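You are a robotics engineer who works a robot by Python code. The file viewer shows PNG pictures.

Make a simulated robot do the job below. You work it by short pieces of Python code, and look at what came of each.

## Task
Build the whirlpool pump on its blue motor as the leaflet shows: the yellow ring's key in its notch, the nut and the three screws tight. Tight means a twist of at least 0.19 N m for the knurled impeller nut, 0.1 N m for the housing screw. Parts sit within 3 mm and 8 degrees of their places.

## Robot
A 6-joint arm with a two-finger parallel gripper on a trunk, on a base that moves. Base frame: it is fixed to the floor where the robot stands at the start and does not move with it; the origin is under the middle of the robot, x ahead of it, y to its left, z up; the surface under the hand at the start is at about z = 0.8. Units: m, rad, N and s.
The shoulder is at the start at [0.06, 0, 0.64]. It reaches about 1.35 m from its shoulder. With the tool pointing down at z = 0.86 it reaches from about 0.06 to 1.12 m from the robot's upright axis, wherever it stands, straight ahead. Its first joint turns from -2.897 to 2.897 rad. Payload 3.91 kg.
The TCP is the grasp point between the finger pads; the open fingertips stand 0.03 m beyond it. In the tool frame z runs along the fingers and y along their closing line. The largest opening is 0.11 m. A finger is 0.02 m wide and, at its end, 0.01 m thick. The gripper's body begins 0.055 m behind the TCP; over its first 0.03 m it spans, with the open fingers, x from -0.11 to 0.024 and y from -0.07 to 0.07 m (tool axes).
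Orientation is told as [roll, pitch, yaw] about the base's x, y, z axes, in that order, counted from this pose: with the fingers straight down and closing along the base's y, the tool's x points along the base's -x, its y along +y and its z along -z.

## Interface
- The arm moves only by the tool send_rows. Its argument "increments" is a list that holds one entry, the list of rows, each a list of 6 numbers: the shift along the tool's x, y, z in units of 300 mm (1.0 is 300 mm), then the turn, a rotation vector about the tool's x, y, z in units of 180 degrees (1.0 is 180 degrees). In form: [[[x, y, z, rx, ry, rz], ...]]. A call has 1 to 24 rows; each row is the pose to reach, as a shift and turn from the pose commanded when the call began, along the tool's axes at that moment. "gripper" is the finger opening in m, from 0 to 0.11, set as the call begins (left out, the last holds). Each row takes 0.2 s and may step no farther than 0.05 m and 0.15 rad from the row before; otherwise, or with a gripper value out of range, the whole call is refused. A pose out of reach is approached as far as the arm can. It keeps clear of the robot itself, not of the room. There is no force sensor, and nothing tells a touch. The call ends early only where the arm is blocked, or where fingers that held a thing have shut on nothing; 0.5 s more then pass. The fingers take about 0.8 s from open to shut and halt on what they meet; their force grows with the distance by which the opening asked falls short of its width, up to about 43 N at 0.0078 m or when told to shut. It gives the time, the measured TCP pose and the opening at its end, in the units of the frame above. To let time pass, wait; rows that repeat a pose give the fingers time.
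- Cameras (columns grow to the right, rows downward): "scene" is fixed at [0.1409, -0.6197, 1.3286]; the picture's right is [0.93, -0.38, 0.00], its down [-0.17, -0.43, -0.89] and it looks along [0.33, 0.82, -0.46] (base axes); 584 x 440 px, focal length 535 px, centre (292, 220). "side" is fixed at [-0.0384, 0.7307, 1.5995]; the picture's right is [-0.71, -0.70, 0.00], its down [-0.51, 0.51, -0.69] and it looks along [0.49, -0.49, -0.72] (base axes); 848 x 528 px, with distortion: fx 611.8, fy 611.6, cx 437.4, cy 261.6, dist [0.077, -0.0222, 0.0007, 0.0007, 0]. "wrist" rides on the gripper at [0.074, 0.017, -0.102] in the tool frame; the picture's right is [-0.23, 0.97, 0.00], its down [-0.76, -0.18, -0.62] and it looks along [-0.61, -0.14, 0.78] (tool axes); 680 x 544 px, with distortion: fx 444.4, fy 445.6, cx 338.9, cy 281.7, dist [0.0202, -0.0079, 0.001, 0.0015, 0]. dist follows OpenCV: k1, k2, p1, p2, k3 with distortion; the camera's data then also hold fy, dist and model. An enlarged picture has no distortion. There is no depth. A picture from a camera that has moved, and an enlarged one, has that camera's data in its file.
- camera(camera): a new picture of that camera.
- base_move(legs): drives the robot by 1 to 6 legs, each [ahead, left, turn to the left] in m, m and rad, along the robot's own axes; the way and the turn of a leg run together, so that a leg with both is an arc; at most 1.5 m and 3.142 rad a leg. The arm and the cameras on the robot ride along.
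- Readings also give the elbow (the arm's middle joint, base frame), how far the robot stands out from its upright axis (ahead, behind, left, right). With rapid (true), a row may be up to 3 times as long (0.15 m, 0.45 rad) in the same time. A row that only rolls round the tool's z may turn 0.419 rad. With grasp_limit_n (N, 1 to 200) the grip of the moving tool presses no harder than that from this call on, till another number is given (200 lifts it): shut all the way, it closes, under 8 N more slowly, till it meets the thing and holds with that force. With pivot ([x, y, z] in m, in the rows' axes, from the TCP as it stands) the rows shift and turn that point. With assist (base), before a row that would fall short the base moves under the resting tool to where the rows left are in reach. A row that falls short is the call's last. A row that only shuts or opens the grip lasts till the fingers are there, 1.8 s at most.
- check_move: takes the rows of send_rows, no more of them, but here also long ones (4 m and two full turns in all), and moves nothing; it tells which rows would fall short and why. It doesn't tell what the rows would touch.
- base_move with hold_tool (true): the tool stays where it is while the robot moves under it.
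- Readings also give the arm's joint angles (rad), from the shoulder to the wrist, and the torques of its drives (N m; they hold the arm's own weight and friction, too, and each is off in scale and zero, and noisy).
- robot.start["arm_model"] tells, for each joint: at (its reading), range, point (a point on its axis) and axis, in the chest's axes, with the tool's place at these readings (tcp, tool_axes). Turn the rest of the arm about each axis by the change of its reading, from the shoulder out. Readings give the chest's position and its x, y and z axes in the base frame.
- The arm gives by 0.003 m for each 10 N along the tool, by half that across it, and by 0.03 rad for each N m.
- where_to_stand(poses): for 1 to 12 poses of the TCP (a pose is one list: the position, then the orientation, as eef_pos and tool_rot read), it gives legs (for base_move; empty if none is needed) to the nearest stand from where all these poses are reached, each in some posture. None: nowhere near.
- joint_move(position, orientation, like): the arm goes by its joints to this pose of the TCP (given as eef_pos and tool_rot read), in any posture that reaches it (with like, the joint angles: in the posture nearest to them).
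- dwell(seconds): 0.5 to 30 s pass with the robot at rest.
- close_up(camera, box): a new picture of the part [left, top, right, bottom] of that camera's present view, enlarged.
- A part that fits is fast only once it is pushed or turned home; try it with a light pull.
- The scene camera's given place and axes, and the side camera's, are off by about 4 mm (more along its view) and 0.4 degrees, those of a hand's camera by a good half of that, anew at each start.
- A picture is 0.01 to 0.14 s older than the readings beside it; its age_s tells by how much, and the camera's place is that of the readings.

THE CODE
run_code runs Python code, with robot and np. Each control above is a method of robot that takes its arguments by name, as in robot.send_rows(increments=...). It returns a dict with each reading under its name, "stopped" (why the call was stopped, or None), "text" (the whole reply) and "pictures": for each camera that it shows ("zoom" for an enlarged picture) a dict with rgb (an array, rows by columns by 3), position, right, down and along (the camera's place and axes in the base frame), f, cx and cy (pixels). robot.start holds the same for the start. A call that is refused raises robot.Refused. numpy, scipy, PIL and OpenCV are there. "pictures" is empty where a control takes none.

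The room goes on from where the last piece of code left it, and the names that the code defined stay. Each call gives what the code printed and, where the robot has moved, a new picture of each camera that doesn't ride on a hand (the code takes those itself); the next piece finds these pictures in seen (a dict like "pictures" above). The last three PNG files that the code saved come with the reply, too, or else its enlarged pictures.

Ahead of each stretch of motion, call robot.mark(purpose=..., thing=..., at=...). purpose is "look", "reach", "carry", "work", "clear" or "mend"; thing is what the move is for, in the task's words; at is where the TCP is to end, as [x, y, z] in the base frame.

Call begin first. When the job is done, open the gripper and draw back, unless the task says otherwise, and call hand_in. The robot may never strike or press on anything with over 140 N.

Request:
begin()

```text
The code runs in /workdir/runs/start0.
clock: 0.0
eef_pos: [0.5443, 0.4089, 1.1421]
tool_rot: [-0.001, 0.002, -0.001]
grip_width: 0.1099
joint angles: [-0.703, 0.084, 0.0, 1.344, 0.0, 1.712, 0.703]
joint torques: [-0.49, -28.8, 2.63, -21.5, -0.24, 0.09, 0.19]
elbow: [0.1331, 0.0592, 1.2273]
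robot x, y, heading: [-0.0008, -0.0003, -0.002]
stands out: [0.66, 0.305, 0.48, 0.305]
chest position: [0.062, 0.0009, 0.6403]
chest axes: [[1.0, 0.0, -0.0028], [0.0, 1.0, -0.0016], [0.0028, 0.0016, 1.0]]
at 0 s; pictures: scene, side
```

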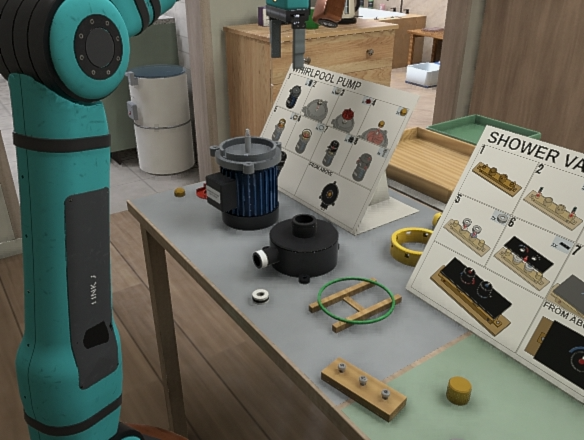

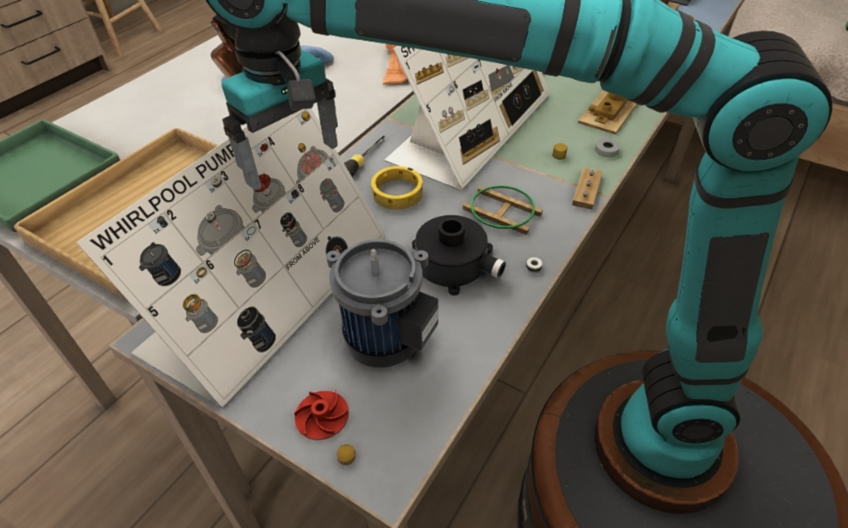

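```python
from PIL import Image
import cv2
print(robot.start.keys())
print(robot.start['arm_model'])
def save(p,name):
    Image.fromarray(p['rgb'] if isinstance(p,dict) else p).save(name)
def zoom(cam,box,name=None):
    r=robot.close_up(camera=cam,box=box); p=r['pictures']['zoom']
    if name: save(p,name)
    return p
p=zoom('scene',[250,55,430,240],'a.png'); print({k:v for k,v in p.items() if k!='rgb'},p['rgb'].shape)
p=zoom('side',[70,110,390,410],'b.png')
r=robot.camera(camera='wrist'); save(r['pictures']['wrist'],'c.png'); print(r['text']); print({k:v for k,v in r['pictures']['wrist'].items() if k!='rgb'})
```

```text
dict_keys(['stopped', 'text', 'clock', 'eef_pos', 'tool_rot', 'grip_width', 'joint angles', 'joint torques', 'elbow', 'robot x, y, heading', 'stands out', 'chest position', 'chest axes', 'pictures', 'arm_model'])
{'at': [-0.70284, 0.08378, 0.0, 1.34425, -0.00087, 1.71182, 0.70267], 'range': [[-2.86234, 2.86234], [-1.46608, 2.05949], [0.0, 0.0], [0.03491, 2.56563], [-2.86234, 2.86234], [-2.00713, 2.00713], [-3.00197, 3.00197]], 'point': [[-0.0014, -0.0008, -0.1493], [-0.0018, -0.001, 0.0007], [0.0091, 0.0083, 0.178], [0.0695, 0.0599, 0.5878], [0.1966, 0.1676, 0.659], [0.4775, 0.4056, 0.7131], [0.4778, 0.4057, 0.6431]], 'axis': [[0.0028, 0.0016, -1.0], [-0.6464, 0.763, -0.0006], [0.0, 0.0, 0.0], [-0.6464, 0.763, -0.0006], [0.7548, 0.6396, 0.1453], [-0.6463, 0.7631, -0.0015], [0.0047, 0.0021, -1.0]], 'slides': [False, False, False, False, False, False, False], 'tcp': [0.4784, 0.406, 0.5081], 'tool_axes': [[-1.0, -0.0001, -0.0047], [-0.0001, 1.0, 0.002], [0.0047, 0.0021, -1.0]]}
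{'position': array([ 0.1409, -0.6197,  1.3286]), 'right': array([ 0.9263, -0.3769,  0.    ]), 'down': array([-0.1749, -0.4299, -0.8858]), 'along': array([ 0.3338,  0.8204, -0.4641]), 'f': 1271.4, 'cx': 177.8, 'cy': 392.4, 'age_s': 0.026} (440, 584, 3)
taken
{'position': array([0.4732, 0.4278, 1.2443]), 'right': array([ 2.273e-01,  9.739e-01, -4.000e-04]), 'down': array([ 0.7613, -0.1774,  0.6237]), 'along': array([ 0.6073, -0.1421, -0.7817]), 'f': 444.4, 'cx': 338.9, 'cy': 281.7, 'fy': 445.6, 'dist': array([ 0.0202, -0.0079,  0.001 ,  0.0015,  0.    ]), 'model': 'radial', 'age_s': 0.032}
at 0 s; pictures: a.png, b.png, c.png
```

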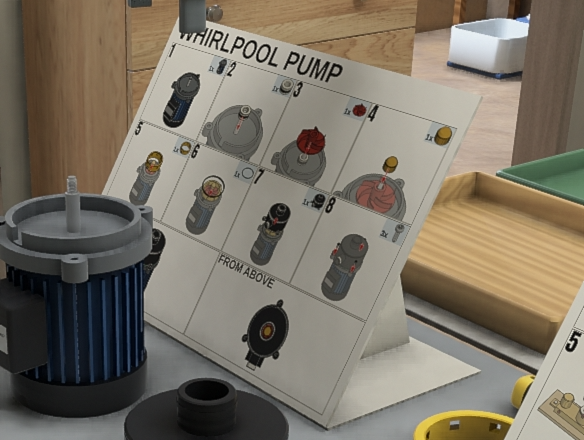

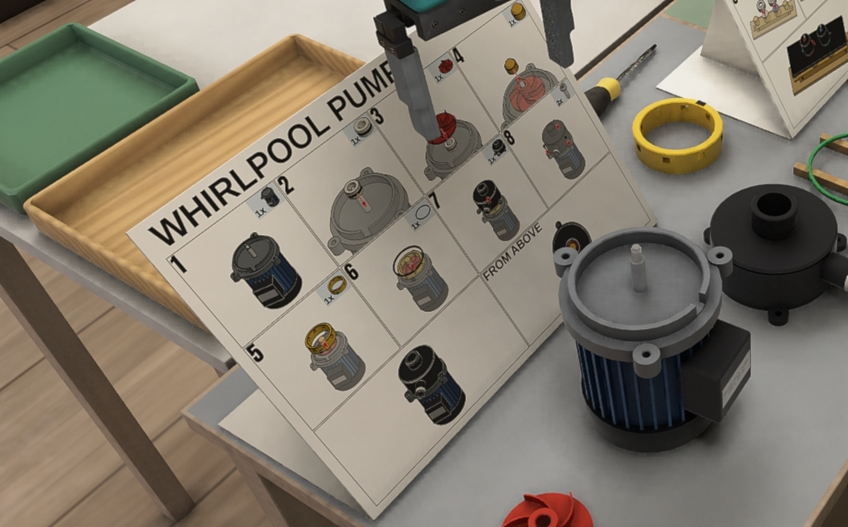

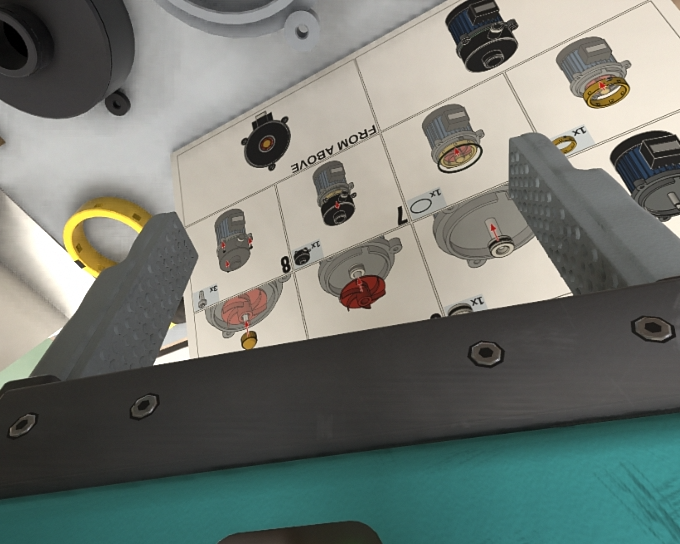

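```python
def zs(cam,boxes,name,rot=0,cols=2):
    ims=[np.rot90(zoom(cam,b)['rgb'],rot) for b in boxes]
    while len(ims)%cols: ims.append(np.zeros_like(ims[0]))
    im=np.vstack([np.hstack(ims[i:i+cols]) for i in range(0,len(ims),cols)])
    save(im,name)
def bx(c,r,w,asp=0.8): return [int(c-w/2),int(r-w*asp/2),int(c+w/2),int(r+w*asp/2)]
zs('wrist',[bx(485,240,140),bx(358,275,114),bx(245,315,114),bx(590,80,120)],'a.png',2)
zs('wrist',[bx(452,145,114),bx(333,195,114),bx(235,240,114),bx(267,140,114)],'b.png',2)
zs('wrist',[bx(484,46,114),bx(465,300,114)],'c.png',2)
```

```text
at 0 s; pictures: a.png, b.png, c.png
```

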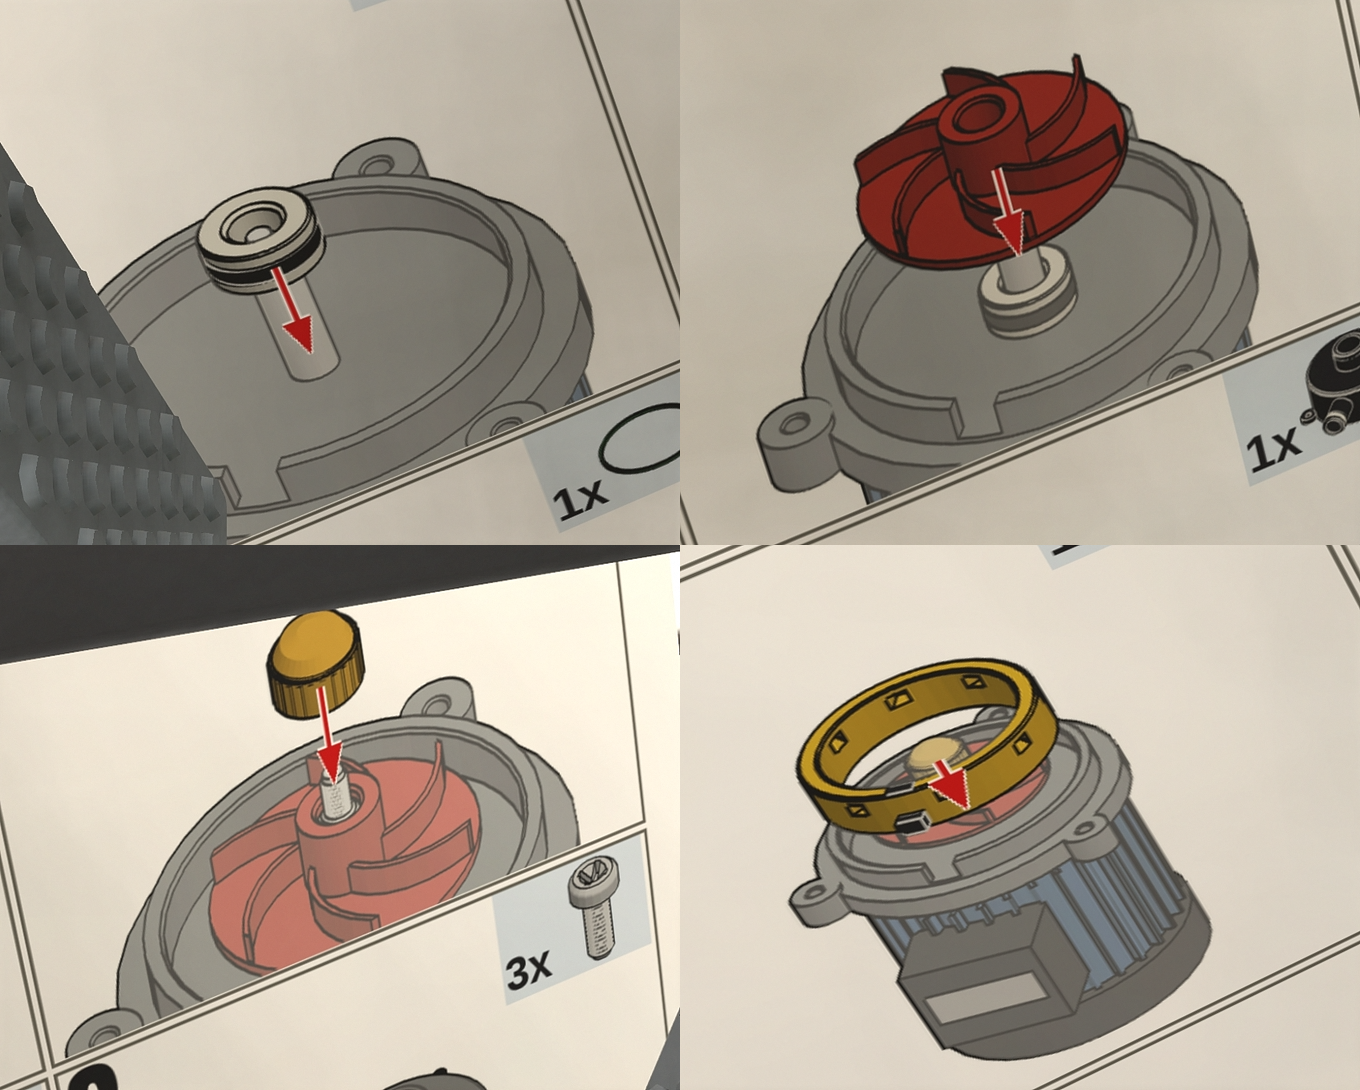

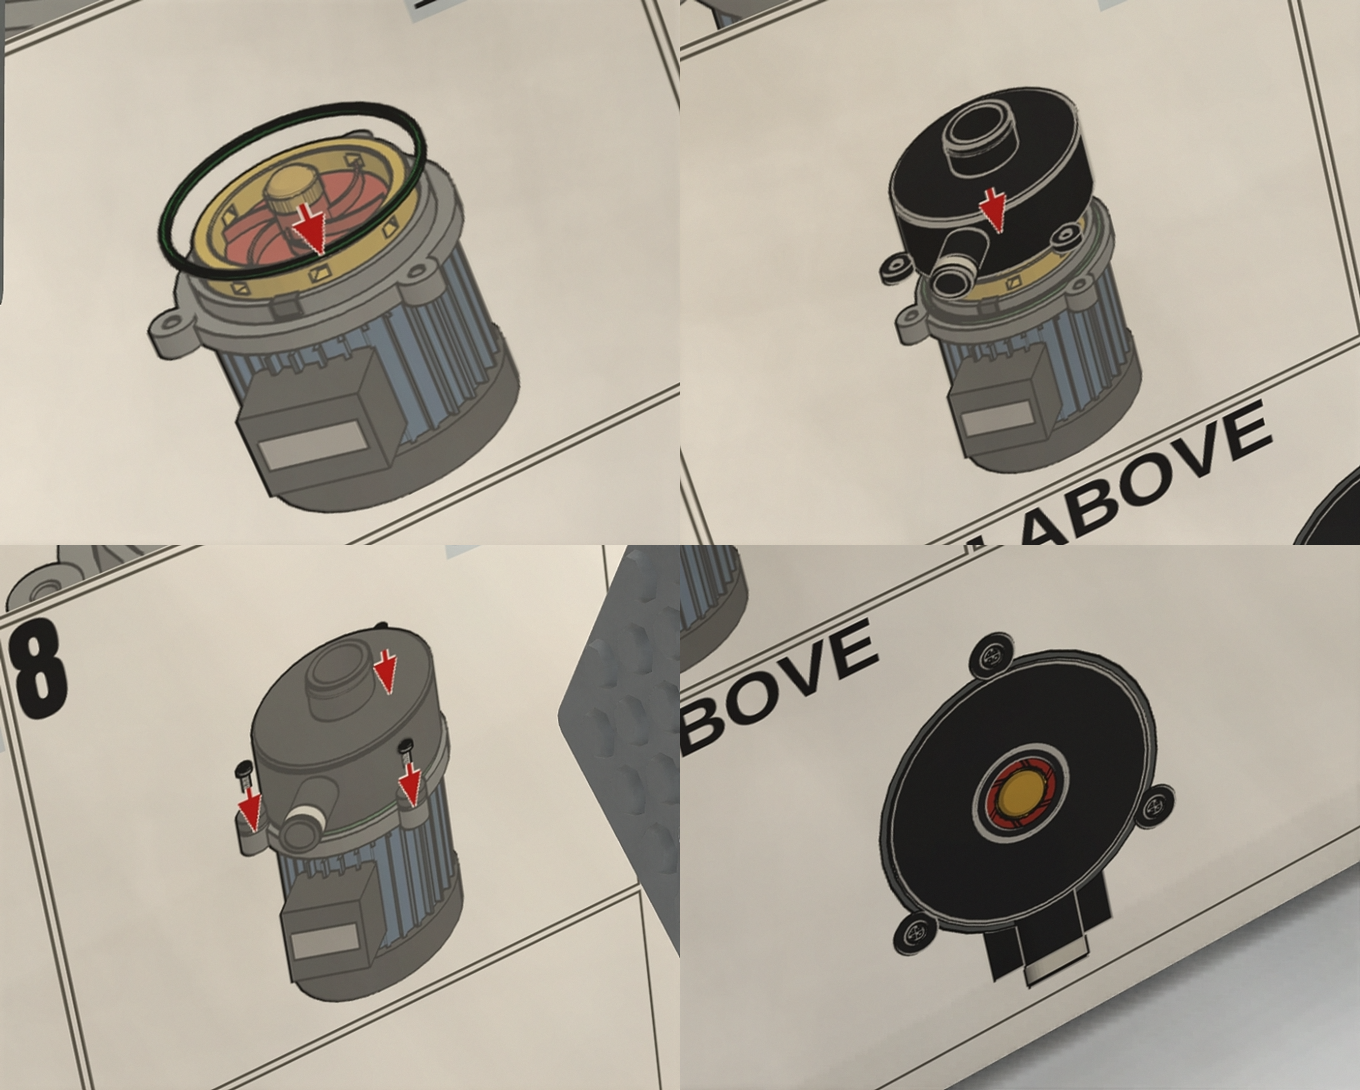

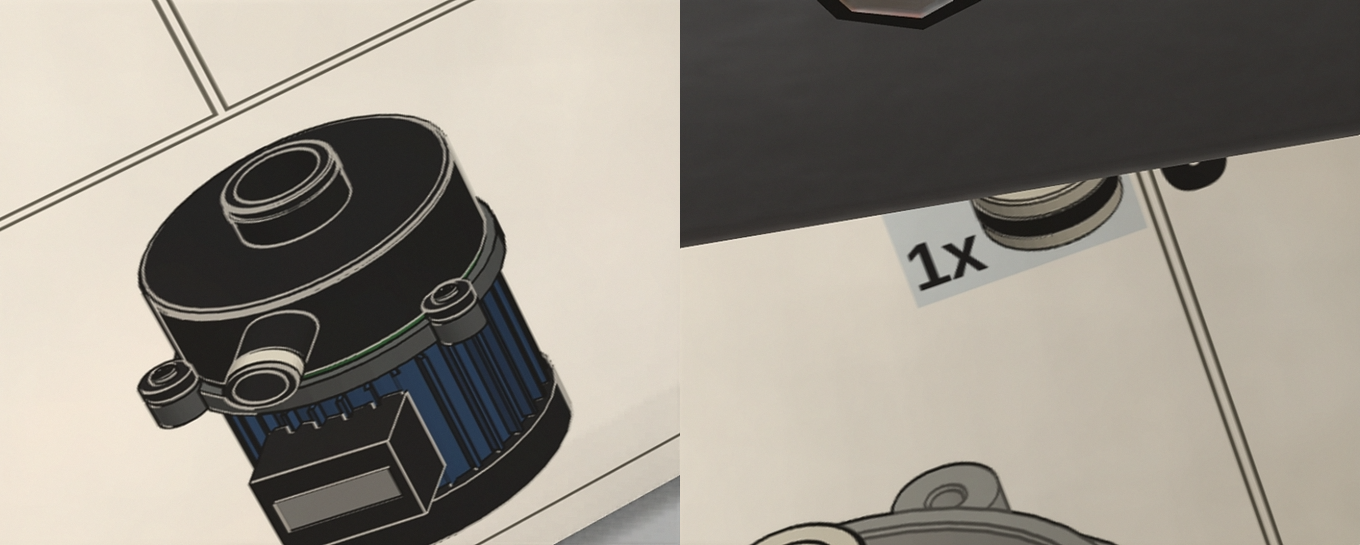

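```python
def bS(c,r,w): return bx(c,r,w,528/848)
def bC(c,r,w): return bx(c,r,w,440/584)
zs('side',[bS(378,278,150),bS(330,428,142),bS(465,255,142),bS(385,172,142)],'a.png')
zs('side',[bS(505,215,142),bS(580,175,142),bS(530,265,142),bS(600,110,200)],'b.png')
zs('scene',[bC(246,160,98),bC(195,192,98),bC(295,250,110),bC(415,240,98),bC(355,305,110),bC(365,390,110)],'c.png',cols=3)
```

```text
at 0 s; pictures: a.png, b.png, c.png
```

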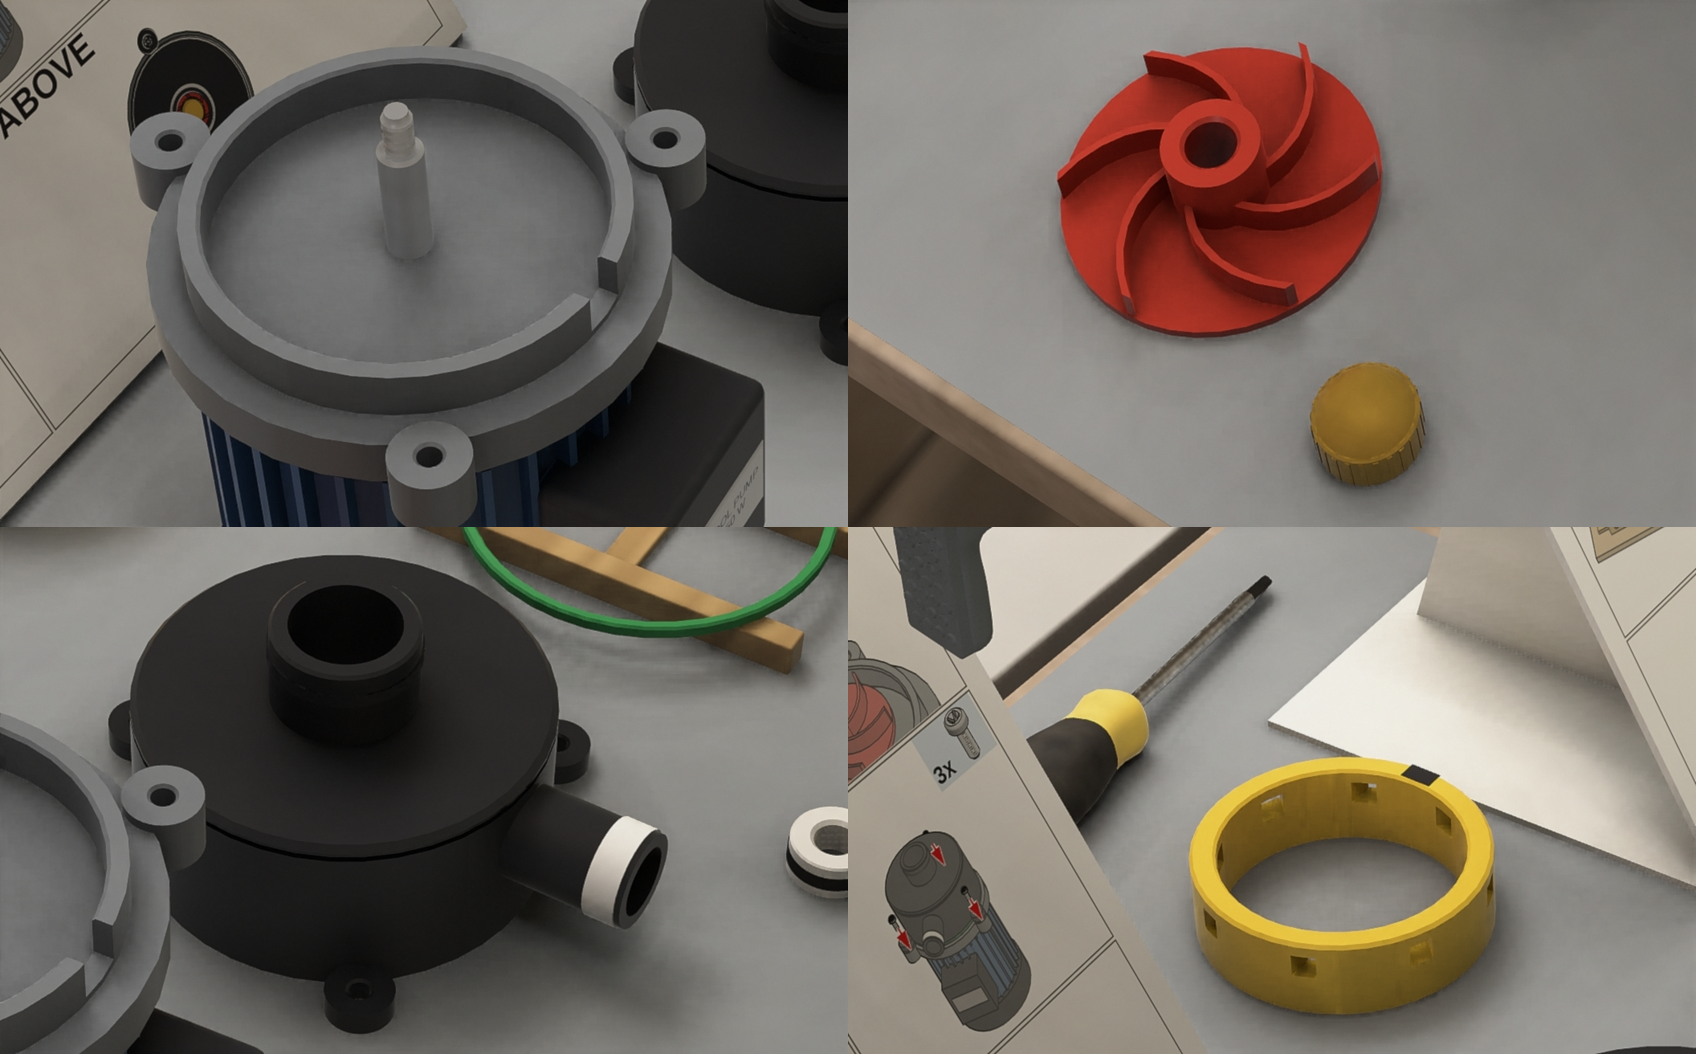

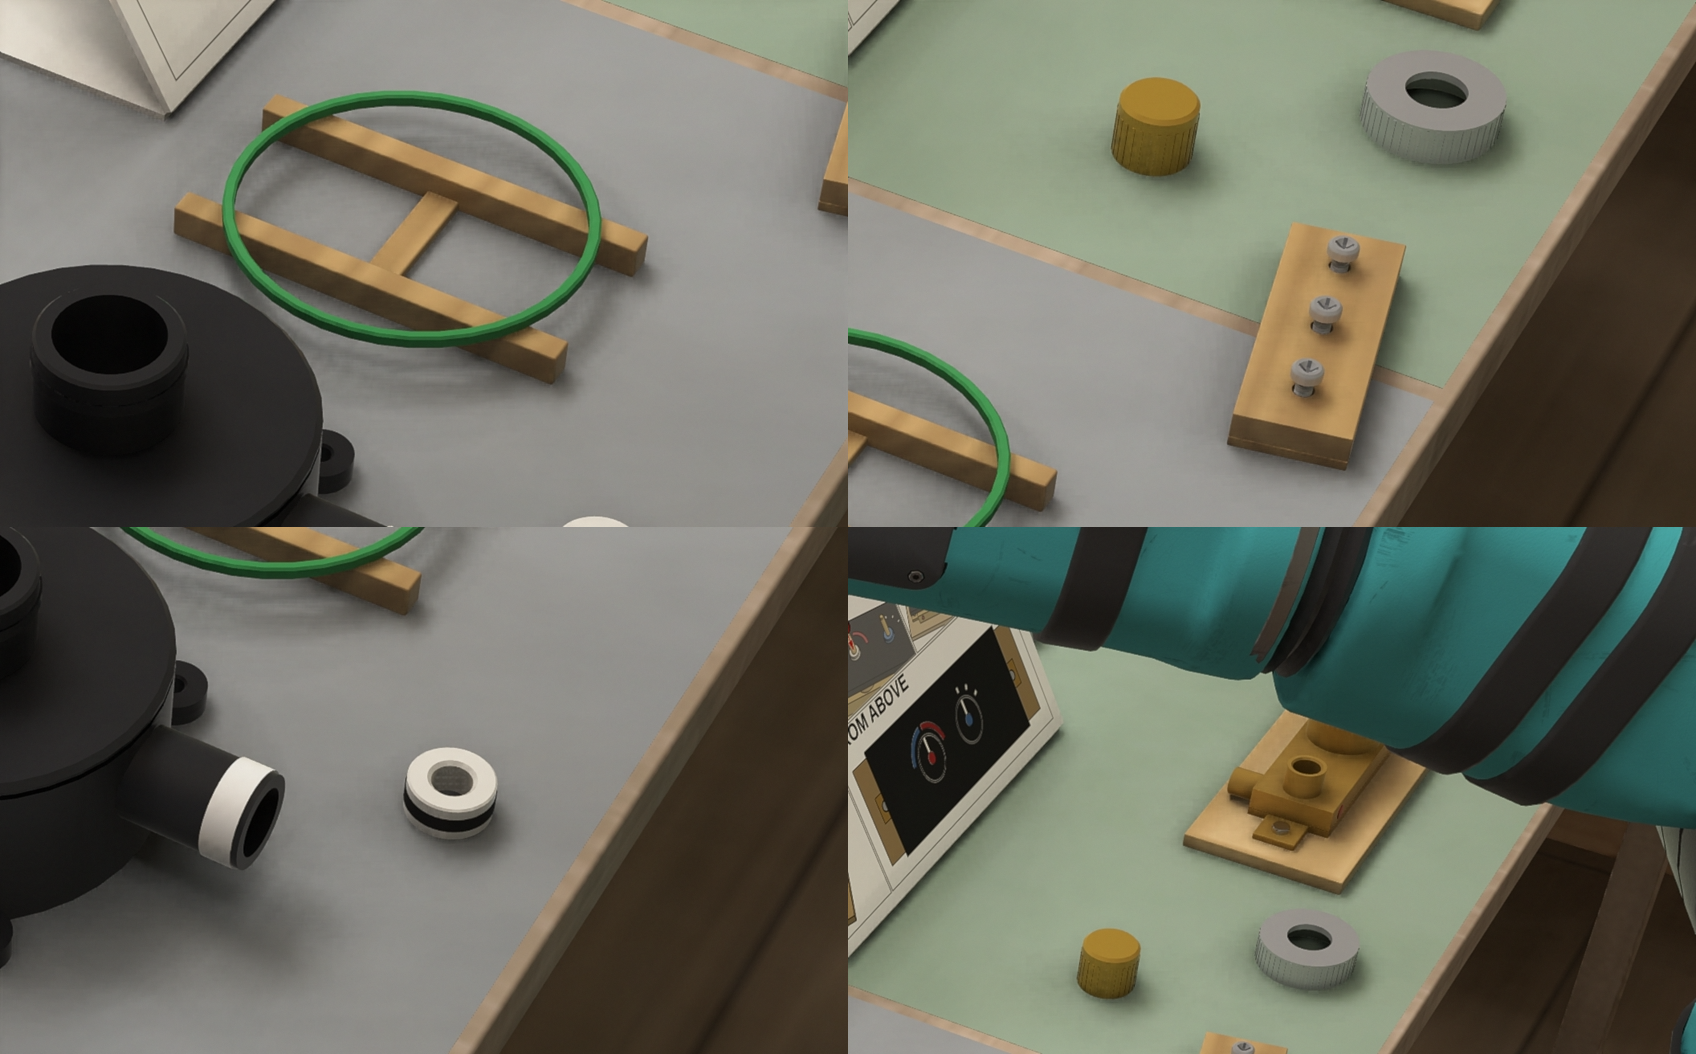

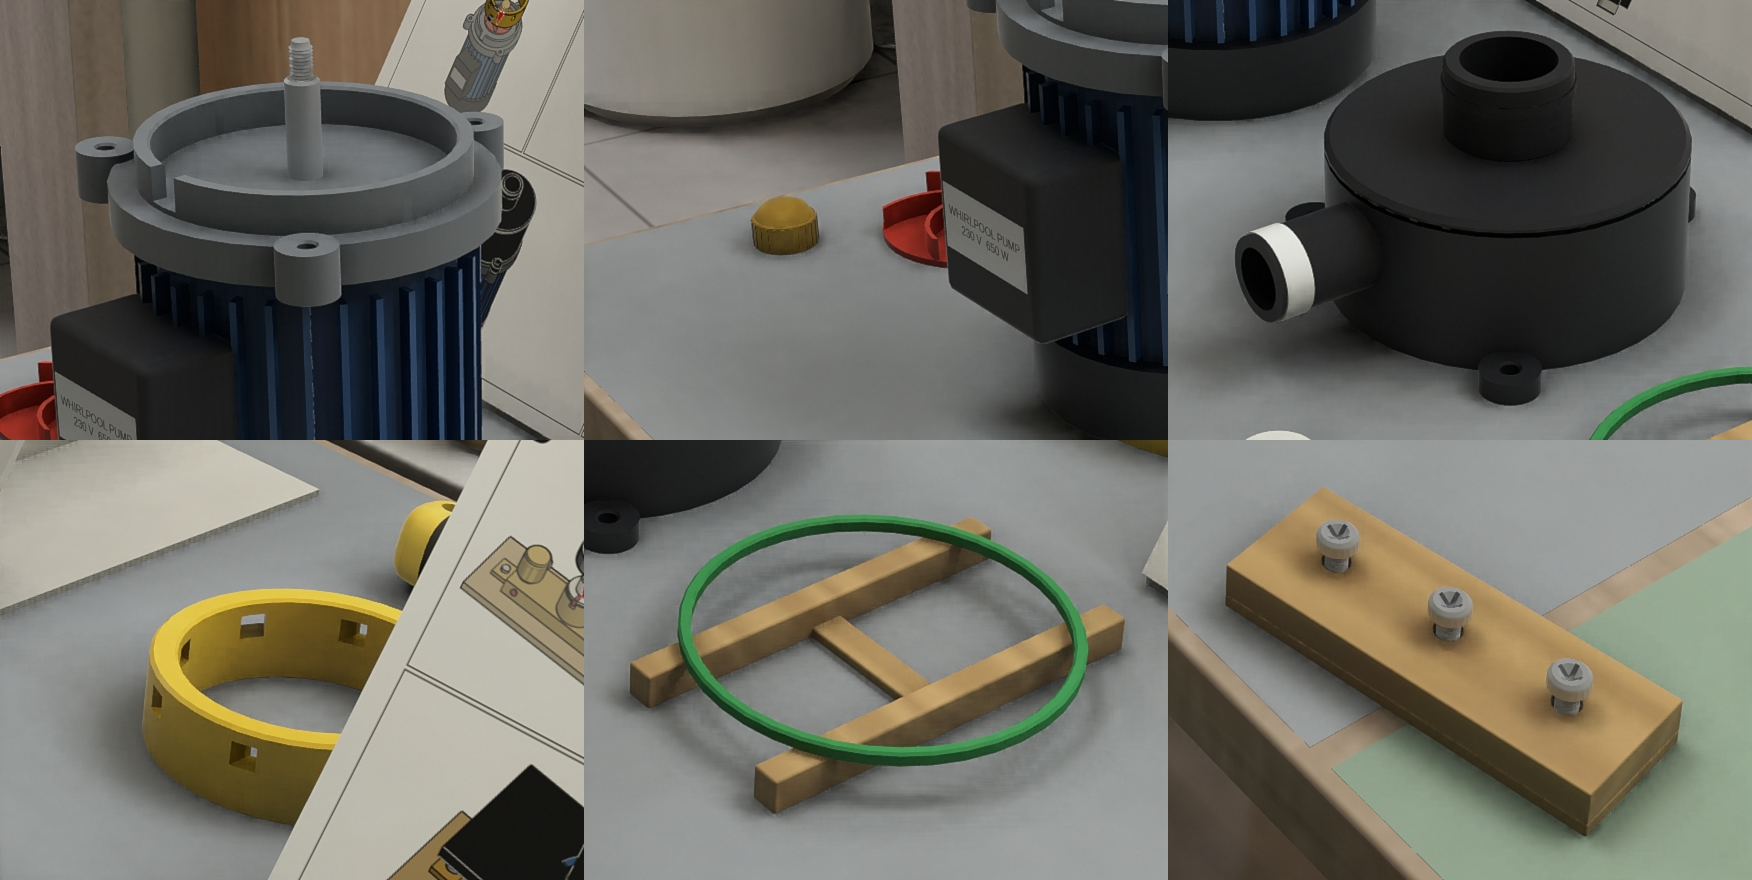

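```python
from scipy.spatial.transform import Rotation as Rot
from scipy.optimize import least_squares
np.set_printoptions(precision=4,suppress=True,linewidth=160)
class Mos:
    def __init__(s,ps,cols): s.ps=ps; s.cols=cols; s.h,s.w=ps[0]['rgb'].shape[:2]
    def __call__(s,c,r):
        i=int(r//s.h)*s.cols+int(c//s.w); return (s.ps[i],c%s.w,r%s.h)
def zs(cam,boxes,name=None,cols=2):
    ps=[zoom(cam,b) for b in boxes]
    for p in ps: p['cam']=cam
    ims=[p['rgb'] for p in ps]
    cols=min(cols,len(ims))
    while len(ims)%cols: ims.append(np.zeros_like(ims[0]))
    if name: save(np.vstack([np.hstack(ims[i:i+cols]) for i in range(0,len(ims),cols)]),name)
    return Mos(ps,cols)
CORR={}  # per camera correction: rotvec(3), shift(3)
def campose(p):
    R=np.array([p['right'],p['down'],p['along']],float).T
    u,_,v=np.linalg.svd(R); R=u@v
    t=np.array(p['position'],float)
    c=CORR.get(p.get('cam'))
    if c is not None:
        t=t+R@c[3:6]; R=R@Rot.from_rotvec(c[:3]).as_matrix()
    return R,t
def Kd(p):
    return np.array([[p['f'],0,p['cx']],[0,p.get('fy',p['f']),p['cy']],[0,0,1.]]), np.array(p.get('dist',np.zeros(5)),float)
def ray(p,c,r):
    R,t=campose(p); K,d=Kd(p)
    x=cv2.undistortPoints(np.array([[[c,r]]],float),K,d)[0,0]
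    v=R@np.array([x[0],x[1],1]); return t,v/np.linalg.norm(v)
def proj(p,X):
    R,t=campose(p); K,d=Kd(p); X=np.atleast_2d(np.array(X,float))
    return cv2.projectPoints((X-t)@R,np.zeros(3),np.zeros(3),K,d)[0][:,0,:]
def onz(o,z):
    t,v=ray(*o); return t+v*(z-t[2])/v[2]
def tri(*obs):
    A=np.zeros((3,3));b=np.zeros(3);rs=[ray(*o) for o in obs]
    for t,v in rs:
        P=np.eye(3)-np.outer(v,v);A+=P;b+=P@t
    X=np.linalg.solve(A,b)
    return X,[round(1000*np.linalg.norm(np.cross(X-t,v)),2) for t,v in rs]
A=zs('side',[bS(378,278,150),bS(330,428,142),bS(465,255,142),bS(385,172,142)])
B=zs('side',[bS(505,215,142),bS(580,175,142),bS(530,265,142),bS(600,110,200)])
C=zs('scene',[bC(246,160,98),bC(195,192,98),bC(295,250,110),bC(415,240,98),bC(355,305,110),bC(365,390,110)],cols=3)
pairs={'shaft':(A(396,110),C(301,40)),'lugL':(A(429,456),C(106,146)),'lugR':(A(666,139),C(308,244)),'lugF':(A(170,141),C(477,121)),
'nut':(A(1367,413),C(785,214)),'inlet':(A(345,624),C(1509,58)),'hlugR':(A(563,743),C(1511,369)),
'scr1':(B(1307,368),C(1338,532)),'scr2':(B(1326,305),C(1451,599)),'scr3':(B(1344,245),C(1570,671)),
'blk1':(B(1234,413),C(1323,488)),'blk2':(B(1354,438),C(1227,567)),'blk3':(B(1406,245),C(1590,796)),'blk4':(B(1292,223),C(1683,703)),
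'rail1':(B(557,359),C(630,664)),'rail2':(B(647,236),C(775,785)),'rail3':(B(275,94),C(1124,620))}
for k,v in pairs.items(): print(k,*tri(*v))
print({k:v for k,v in A.ps[0].items() if k!='rgb'})
W0=zs('wrist',[bx(290,46,114),bx(110,90,114),bx(110,240,130),bx(190,170,114)],'a.png')
D=zs('scene',[bC(262,297,98),bC(360,225,110),bC(150,205,98),bC(455,385,98)],'b.png')
E=zs('side',[bS(395,483,142),bS(200,380,200),bS(400,240,142),bS(100,245,142)],'c.png')
```

```text
shaft [0.447  0.368  0.9935] [np.float64(0.22), np.float64(0.22)]
lugL [0.3887 0.4129 0.949 ] [np.float64(0.16), np.float64(0.16)]
lugR [0.4248 0.2985 0.949 ] [np.float64(0.08), np.float64(0.08)]
lugF [0.5174 0.3899 0.9482] [np.float64(0.24), np.float64(0.24)]
nut [0.3279 0.5392 0.8074] [np.float64(0.0), np.float64(0.0)]
inlet [0.4855 0.1678 0.8808] [np.float64(0.34), np.float64(0.34)]
hlugR [0.4569 0.0983 0.8035] [np.float64(0.11), np.float64(0.11)]
scr1 [ 0.4112 -0.1362  0.8189] [np.float64(0.69), np.float64(0.69)]
scr2 [ 0.4262 -0.1681  0.8191] [np.float64(0.5), np.float64(0.5)]
scr3 [ 0.4411 -0.1998  0.819 ] [np.float64(0.41), np.float64(0.41)]
blk1 [ 0.4204 -0.1106  0.8092] [np.float64(0.81), np.float64(0.81)]
blk2 [ 0.3844 -0.1279  0.8096] [np.float64(0.92), np.float64(0.92)]
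blk3 [ 0.4315 -0.2269  0.8089] [np.float64(0.76), np.float64(0.76)]
blk4 [ 0.4677 -0.21    0.8081] [np.float64(0.67), np.float64(0.67)]
rail1 [0.43   0.0184 0.807 ] [np.float64(0.6), np.float64(0.6)]
rail2 [ 0.4461 -0.0487  0.8063] [np.float64(0.91), np.float64(0.91)]
rail3 [ 0.5826 -0.0174  0.8059] [np.float64(0.72), np.float64(0.72)]
{'position': array([-0.0384,  0.7307,  1.5995]), 'right': array([-0.7099, -0.7043,  0.    ]), 'down': array([-0.5096,  0.5137, -0.6902]), 'along': array([ 0.4861, -0.49  , -0.7236]), 'f': 3466.6, 'cx': 759.3, 'cy': 173.5, 'age_s': 0.051, 'cam': 'side'}
at 0 s; pictures: a.png, b.png, c.png
```

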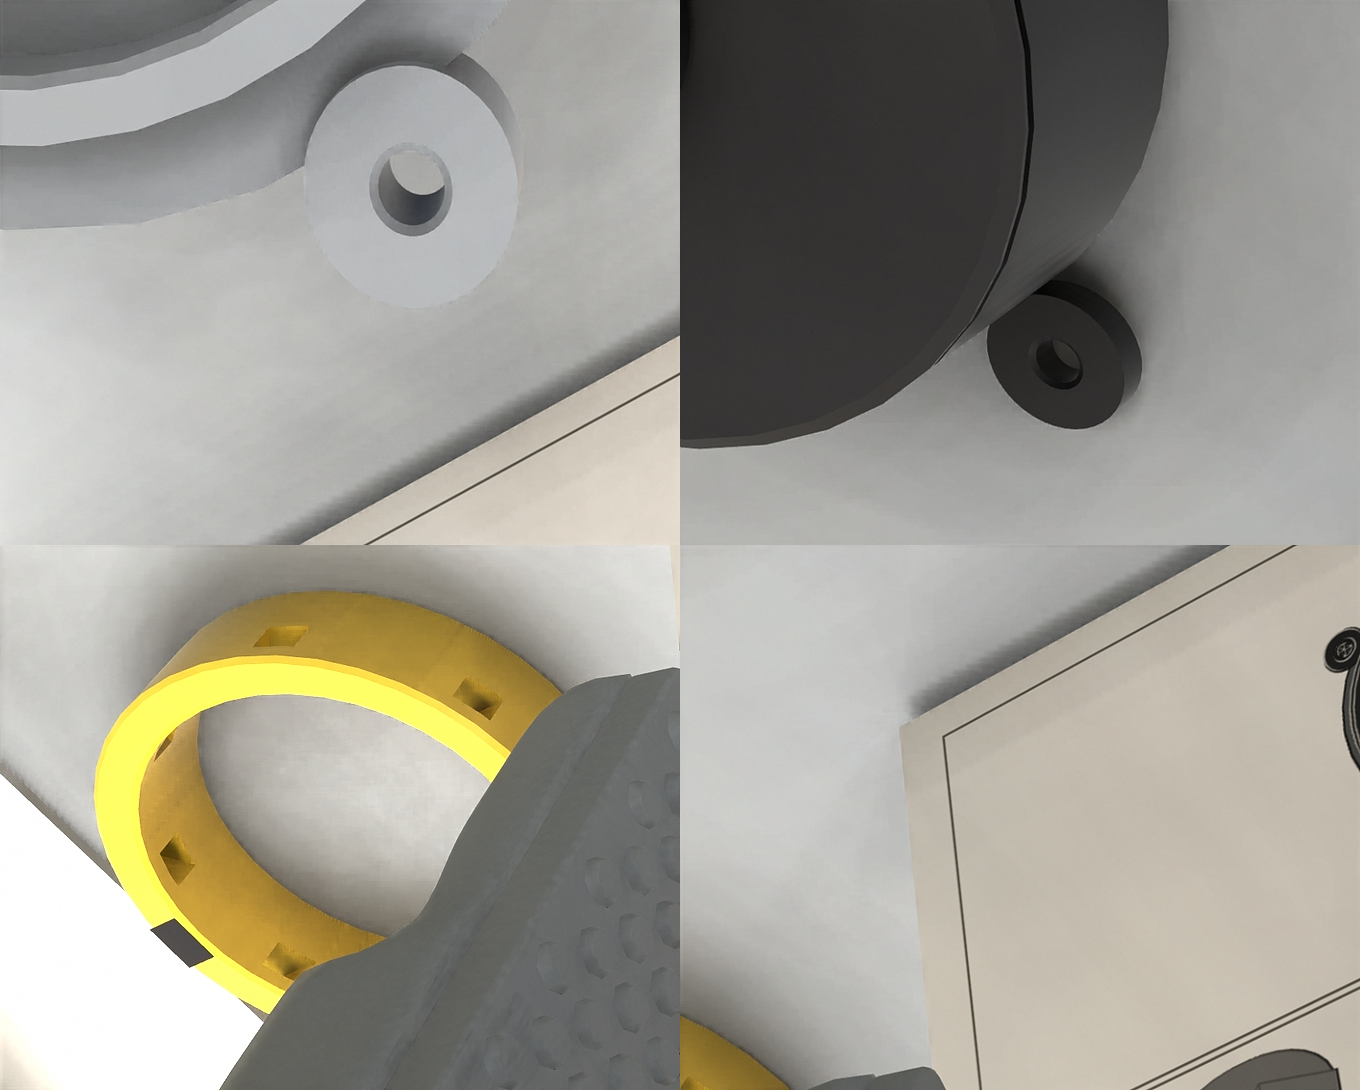

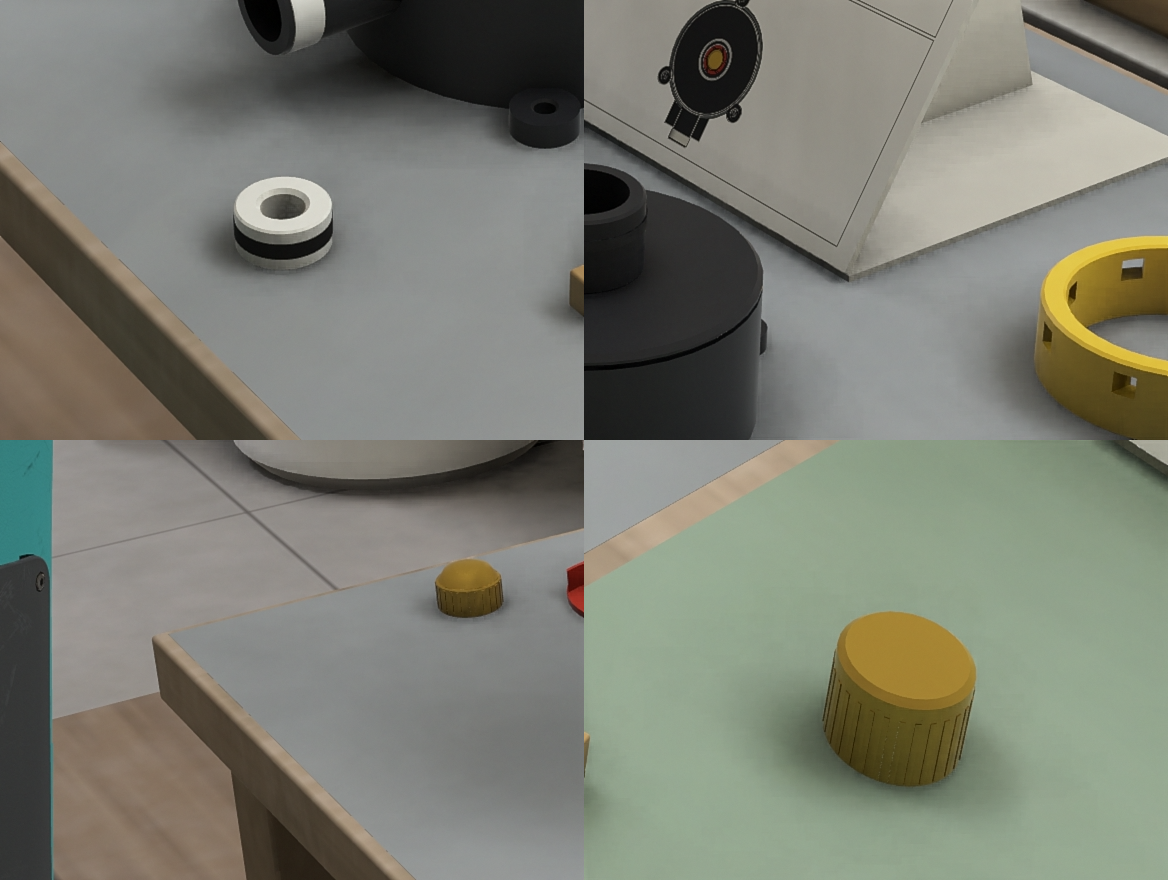

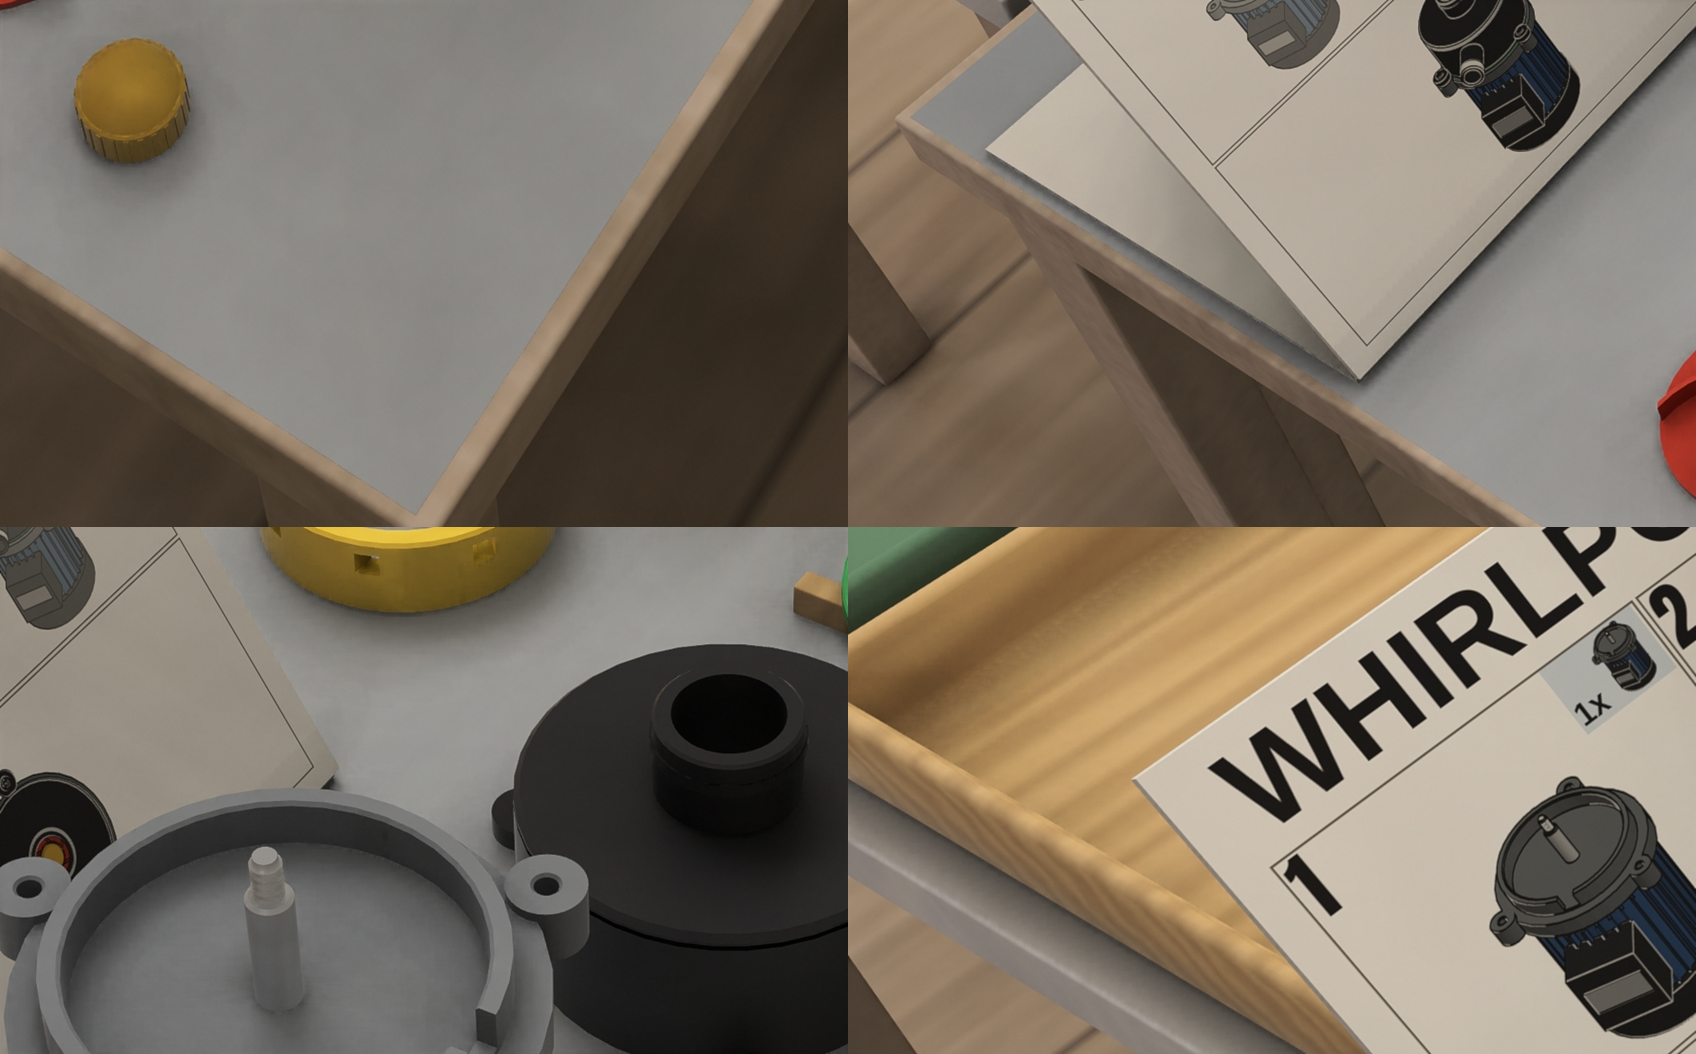

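```python
pairs.update({'seal':(B(451,778),D(283,203)),'leafc':(D(837,245),E(313,767),W0(944,737)),'tabc':(D(171,634),E(416,514)),'lugF':(A(170,141),C(477,121),W0(411,189))})
for k in ['seal','leafc','tabc','lugF']: print(k,*tri(*pairs[k]))
print('ykey',*tri(A(1420,775),W0(182,943)))
zt=0.795
for k,o in dict(tip=A(1268,580),neck=A(1138,697),h=A(1060,770)).items(): print(k,onz(o,zt+0.012))
print('hend',onz(C(415,540),zt+0.014))
print('leaf L',onz(E(1358,378),zt),onz(E(988,150),zt),onz(C(318,490),zt))
print('leaf2',onz(A(1270,721),zt),onz(B(168,116),zt))
print('imp',onz(A(1221,190),zt+0.003))
print('hlugF',onz(W0(1056,363),0.8035),'hlugL',onz(A(359,989),0.8035))
S0=robot.start['pictures']
print('leaf top',tri((S0['scene'],294,37),E(1135,779)))
G1=zs('side',[bS(275,95,300),bS(420,60,200)],'a.png')
G2=zs('scene',[bC(290,50,130),bC(480,140,130),bC(410,100,100)],'b.png',cols=3)
```

```text
seal [0.368  0.0756 0.8088] [np.float64(0.82), np.float64(0.82)]
leafc [0.6161 0.2211 0.8054] [np.float64(0.51), np.float64(1.86), np.float64(2.11)]
tabc [0.2142 0.5553 0.7958] [np.float64(0.25), np.float64(0.25)]
lugF [0.5169 0.3925 0.948 ] [np.float64(2.31), np.float64(1.58), np.float64(3.01)]
ykey [0.7054 0.0611 0.8242] [np.float64(1.24), np.float64(1.24)]
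tip [0.8488 0.0035 0.807 ]
neck [0.828  0.0849 0.807 ]
h [0.8149 0.132  0.807 ]
hend [0.795  0.1879 0.809 ]
leaf L [0.5193 0.6179 0.795 ] [0.7031 0.6636 0.795 ] [0.8032 0.257  0.795 ]
leaf2 [0.796  0.0508 0.795 ] [0.6103 0.0068 0.795 ]
imp [0.4029 0.5249 0.798 ]
hlugF [0.5558 0.1884 0.8035] hlugL [0.4316 0.2165 0.8035]
leaf top (array([0.6497, 0.6546, 1.0984]), [np.float64(23.21), np.float64(23.21)])
Traceback (most recent call last):
  File "code5", line 14, in <module>
    G1=zs('side',[bS(275,95,300),bS(420,60,200)],'a.png')
  File "code4", line 10, in zs
    ps=[zoom(cam,b) for b in boxes]
        ~~~~^^^^^^^
  File "code1", line 9, in zoom
    r=robot.close_up(camera=cam,box=box); p=r['pictures']['zoom']
Refused: -2 is not a number from 0 to 528
at 0 s; pictures: 055_zoom.png
```

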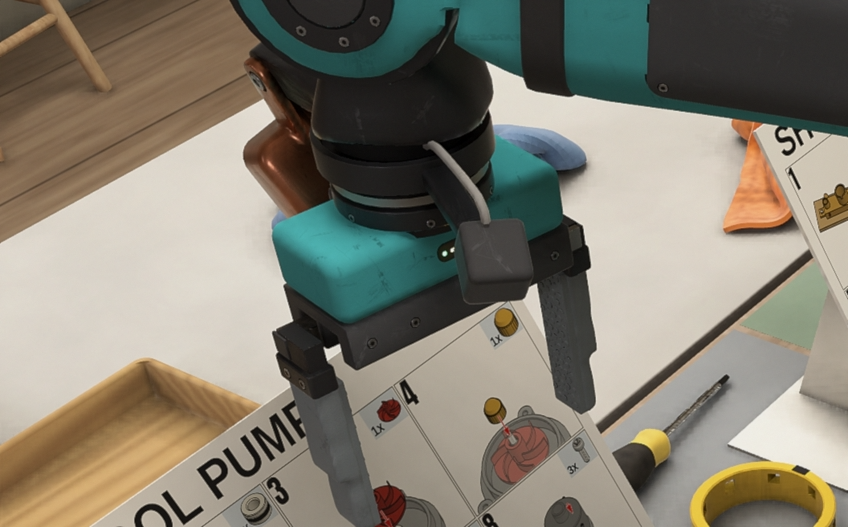

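```python
SZ={'side':(848,528),'scene':(584,440),'wrist':(680,544)}
def zoom(cam,box,name=None):
    W,H=SZ[cam]; l,t,r,b=[int(round(v)) for v in box]
    w=min(r-l,W);h=min(b-t,H); l=min(max(l,0),W-w); t=min(max(t,0),H-h)
    rr=robot.close_up(camera=cam,box=[l,t,l+w,t+h]); p=rr['pictures']['zoom']; p['cam']=cam
    if name: save(p,name)
    return p
G1=zs('side',[bS(290,150,142),bS(420,60,200),bS(270,60,200),bS(250,170,142)],'a.png')
G2=zs('scene',[bC(305,50,130),bC(480,140,130),bC(410,100,100),bC(288,50,98)],'b.png',cols=2)
G3=zs('wrist',[bx(160,260,140),bx(550,180,140)],'c.png')
```

```text
at 0 s; pictures: a.png, b.png, c.png
```

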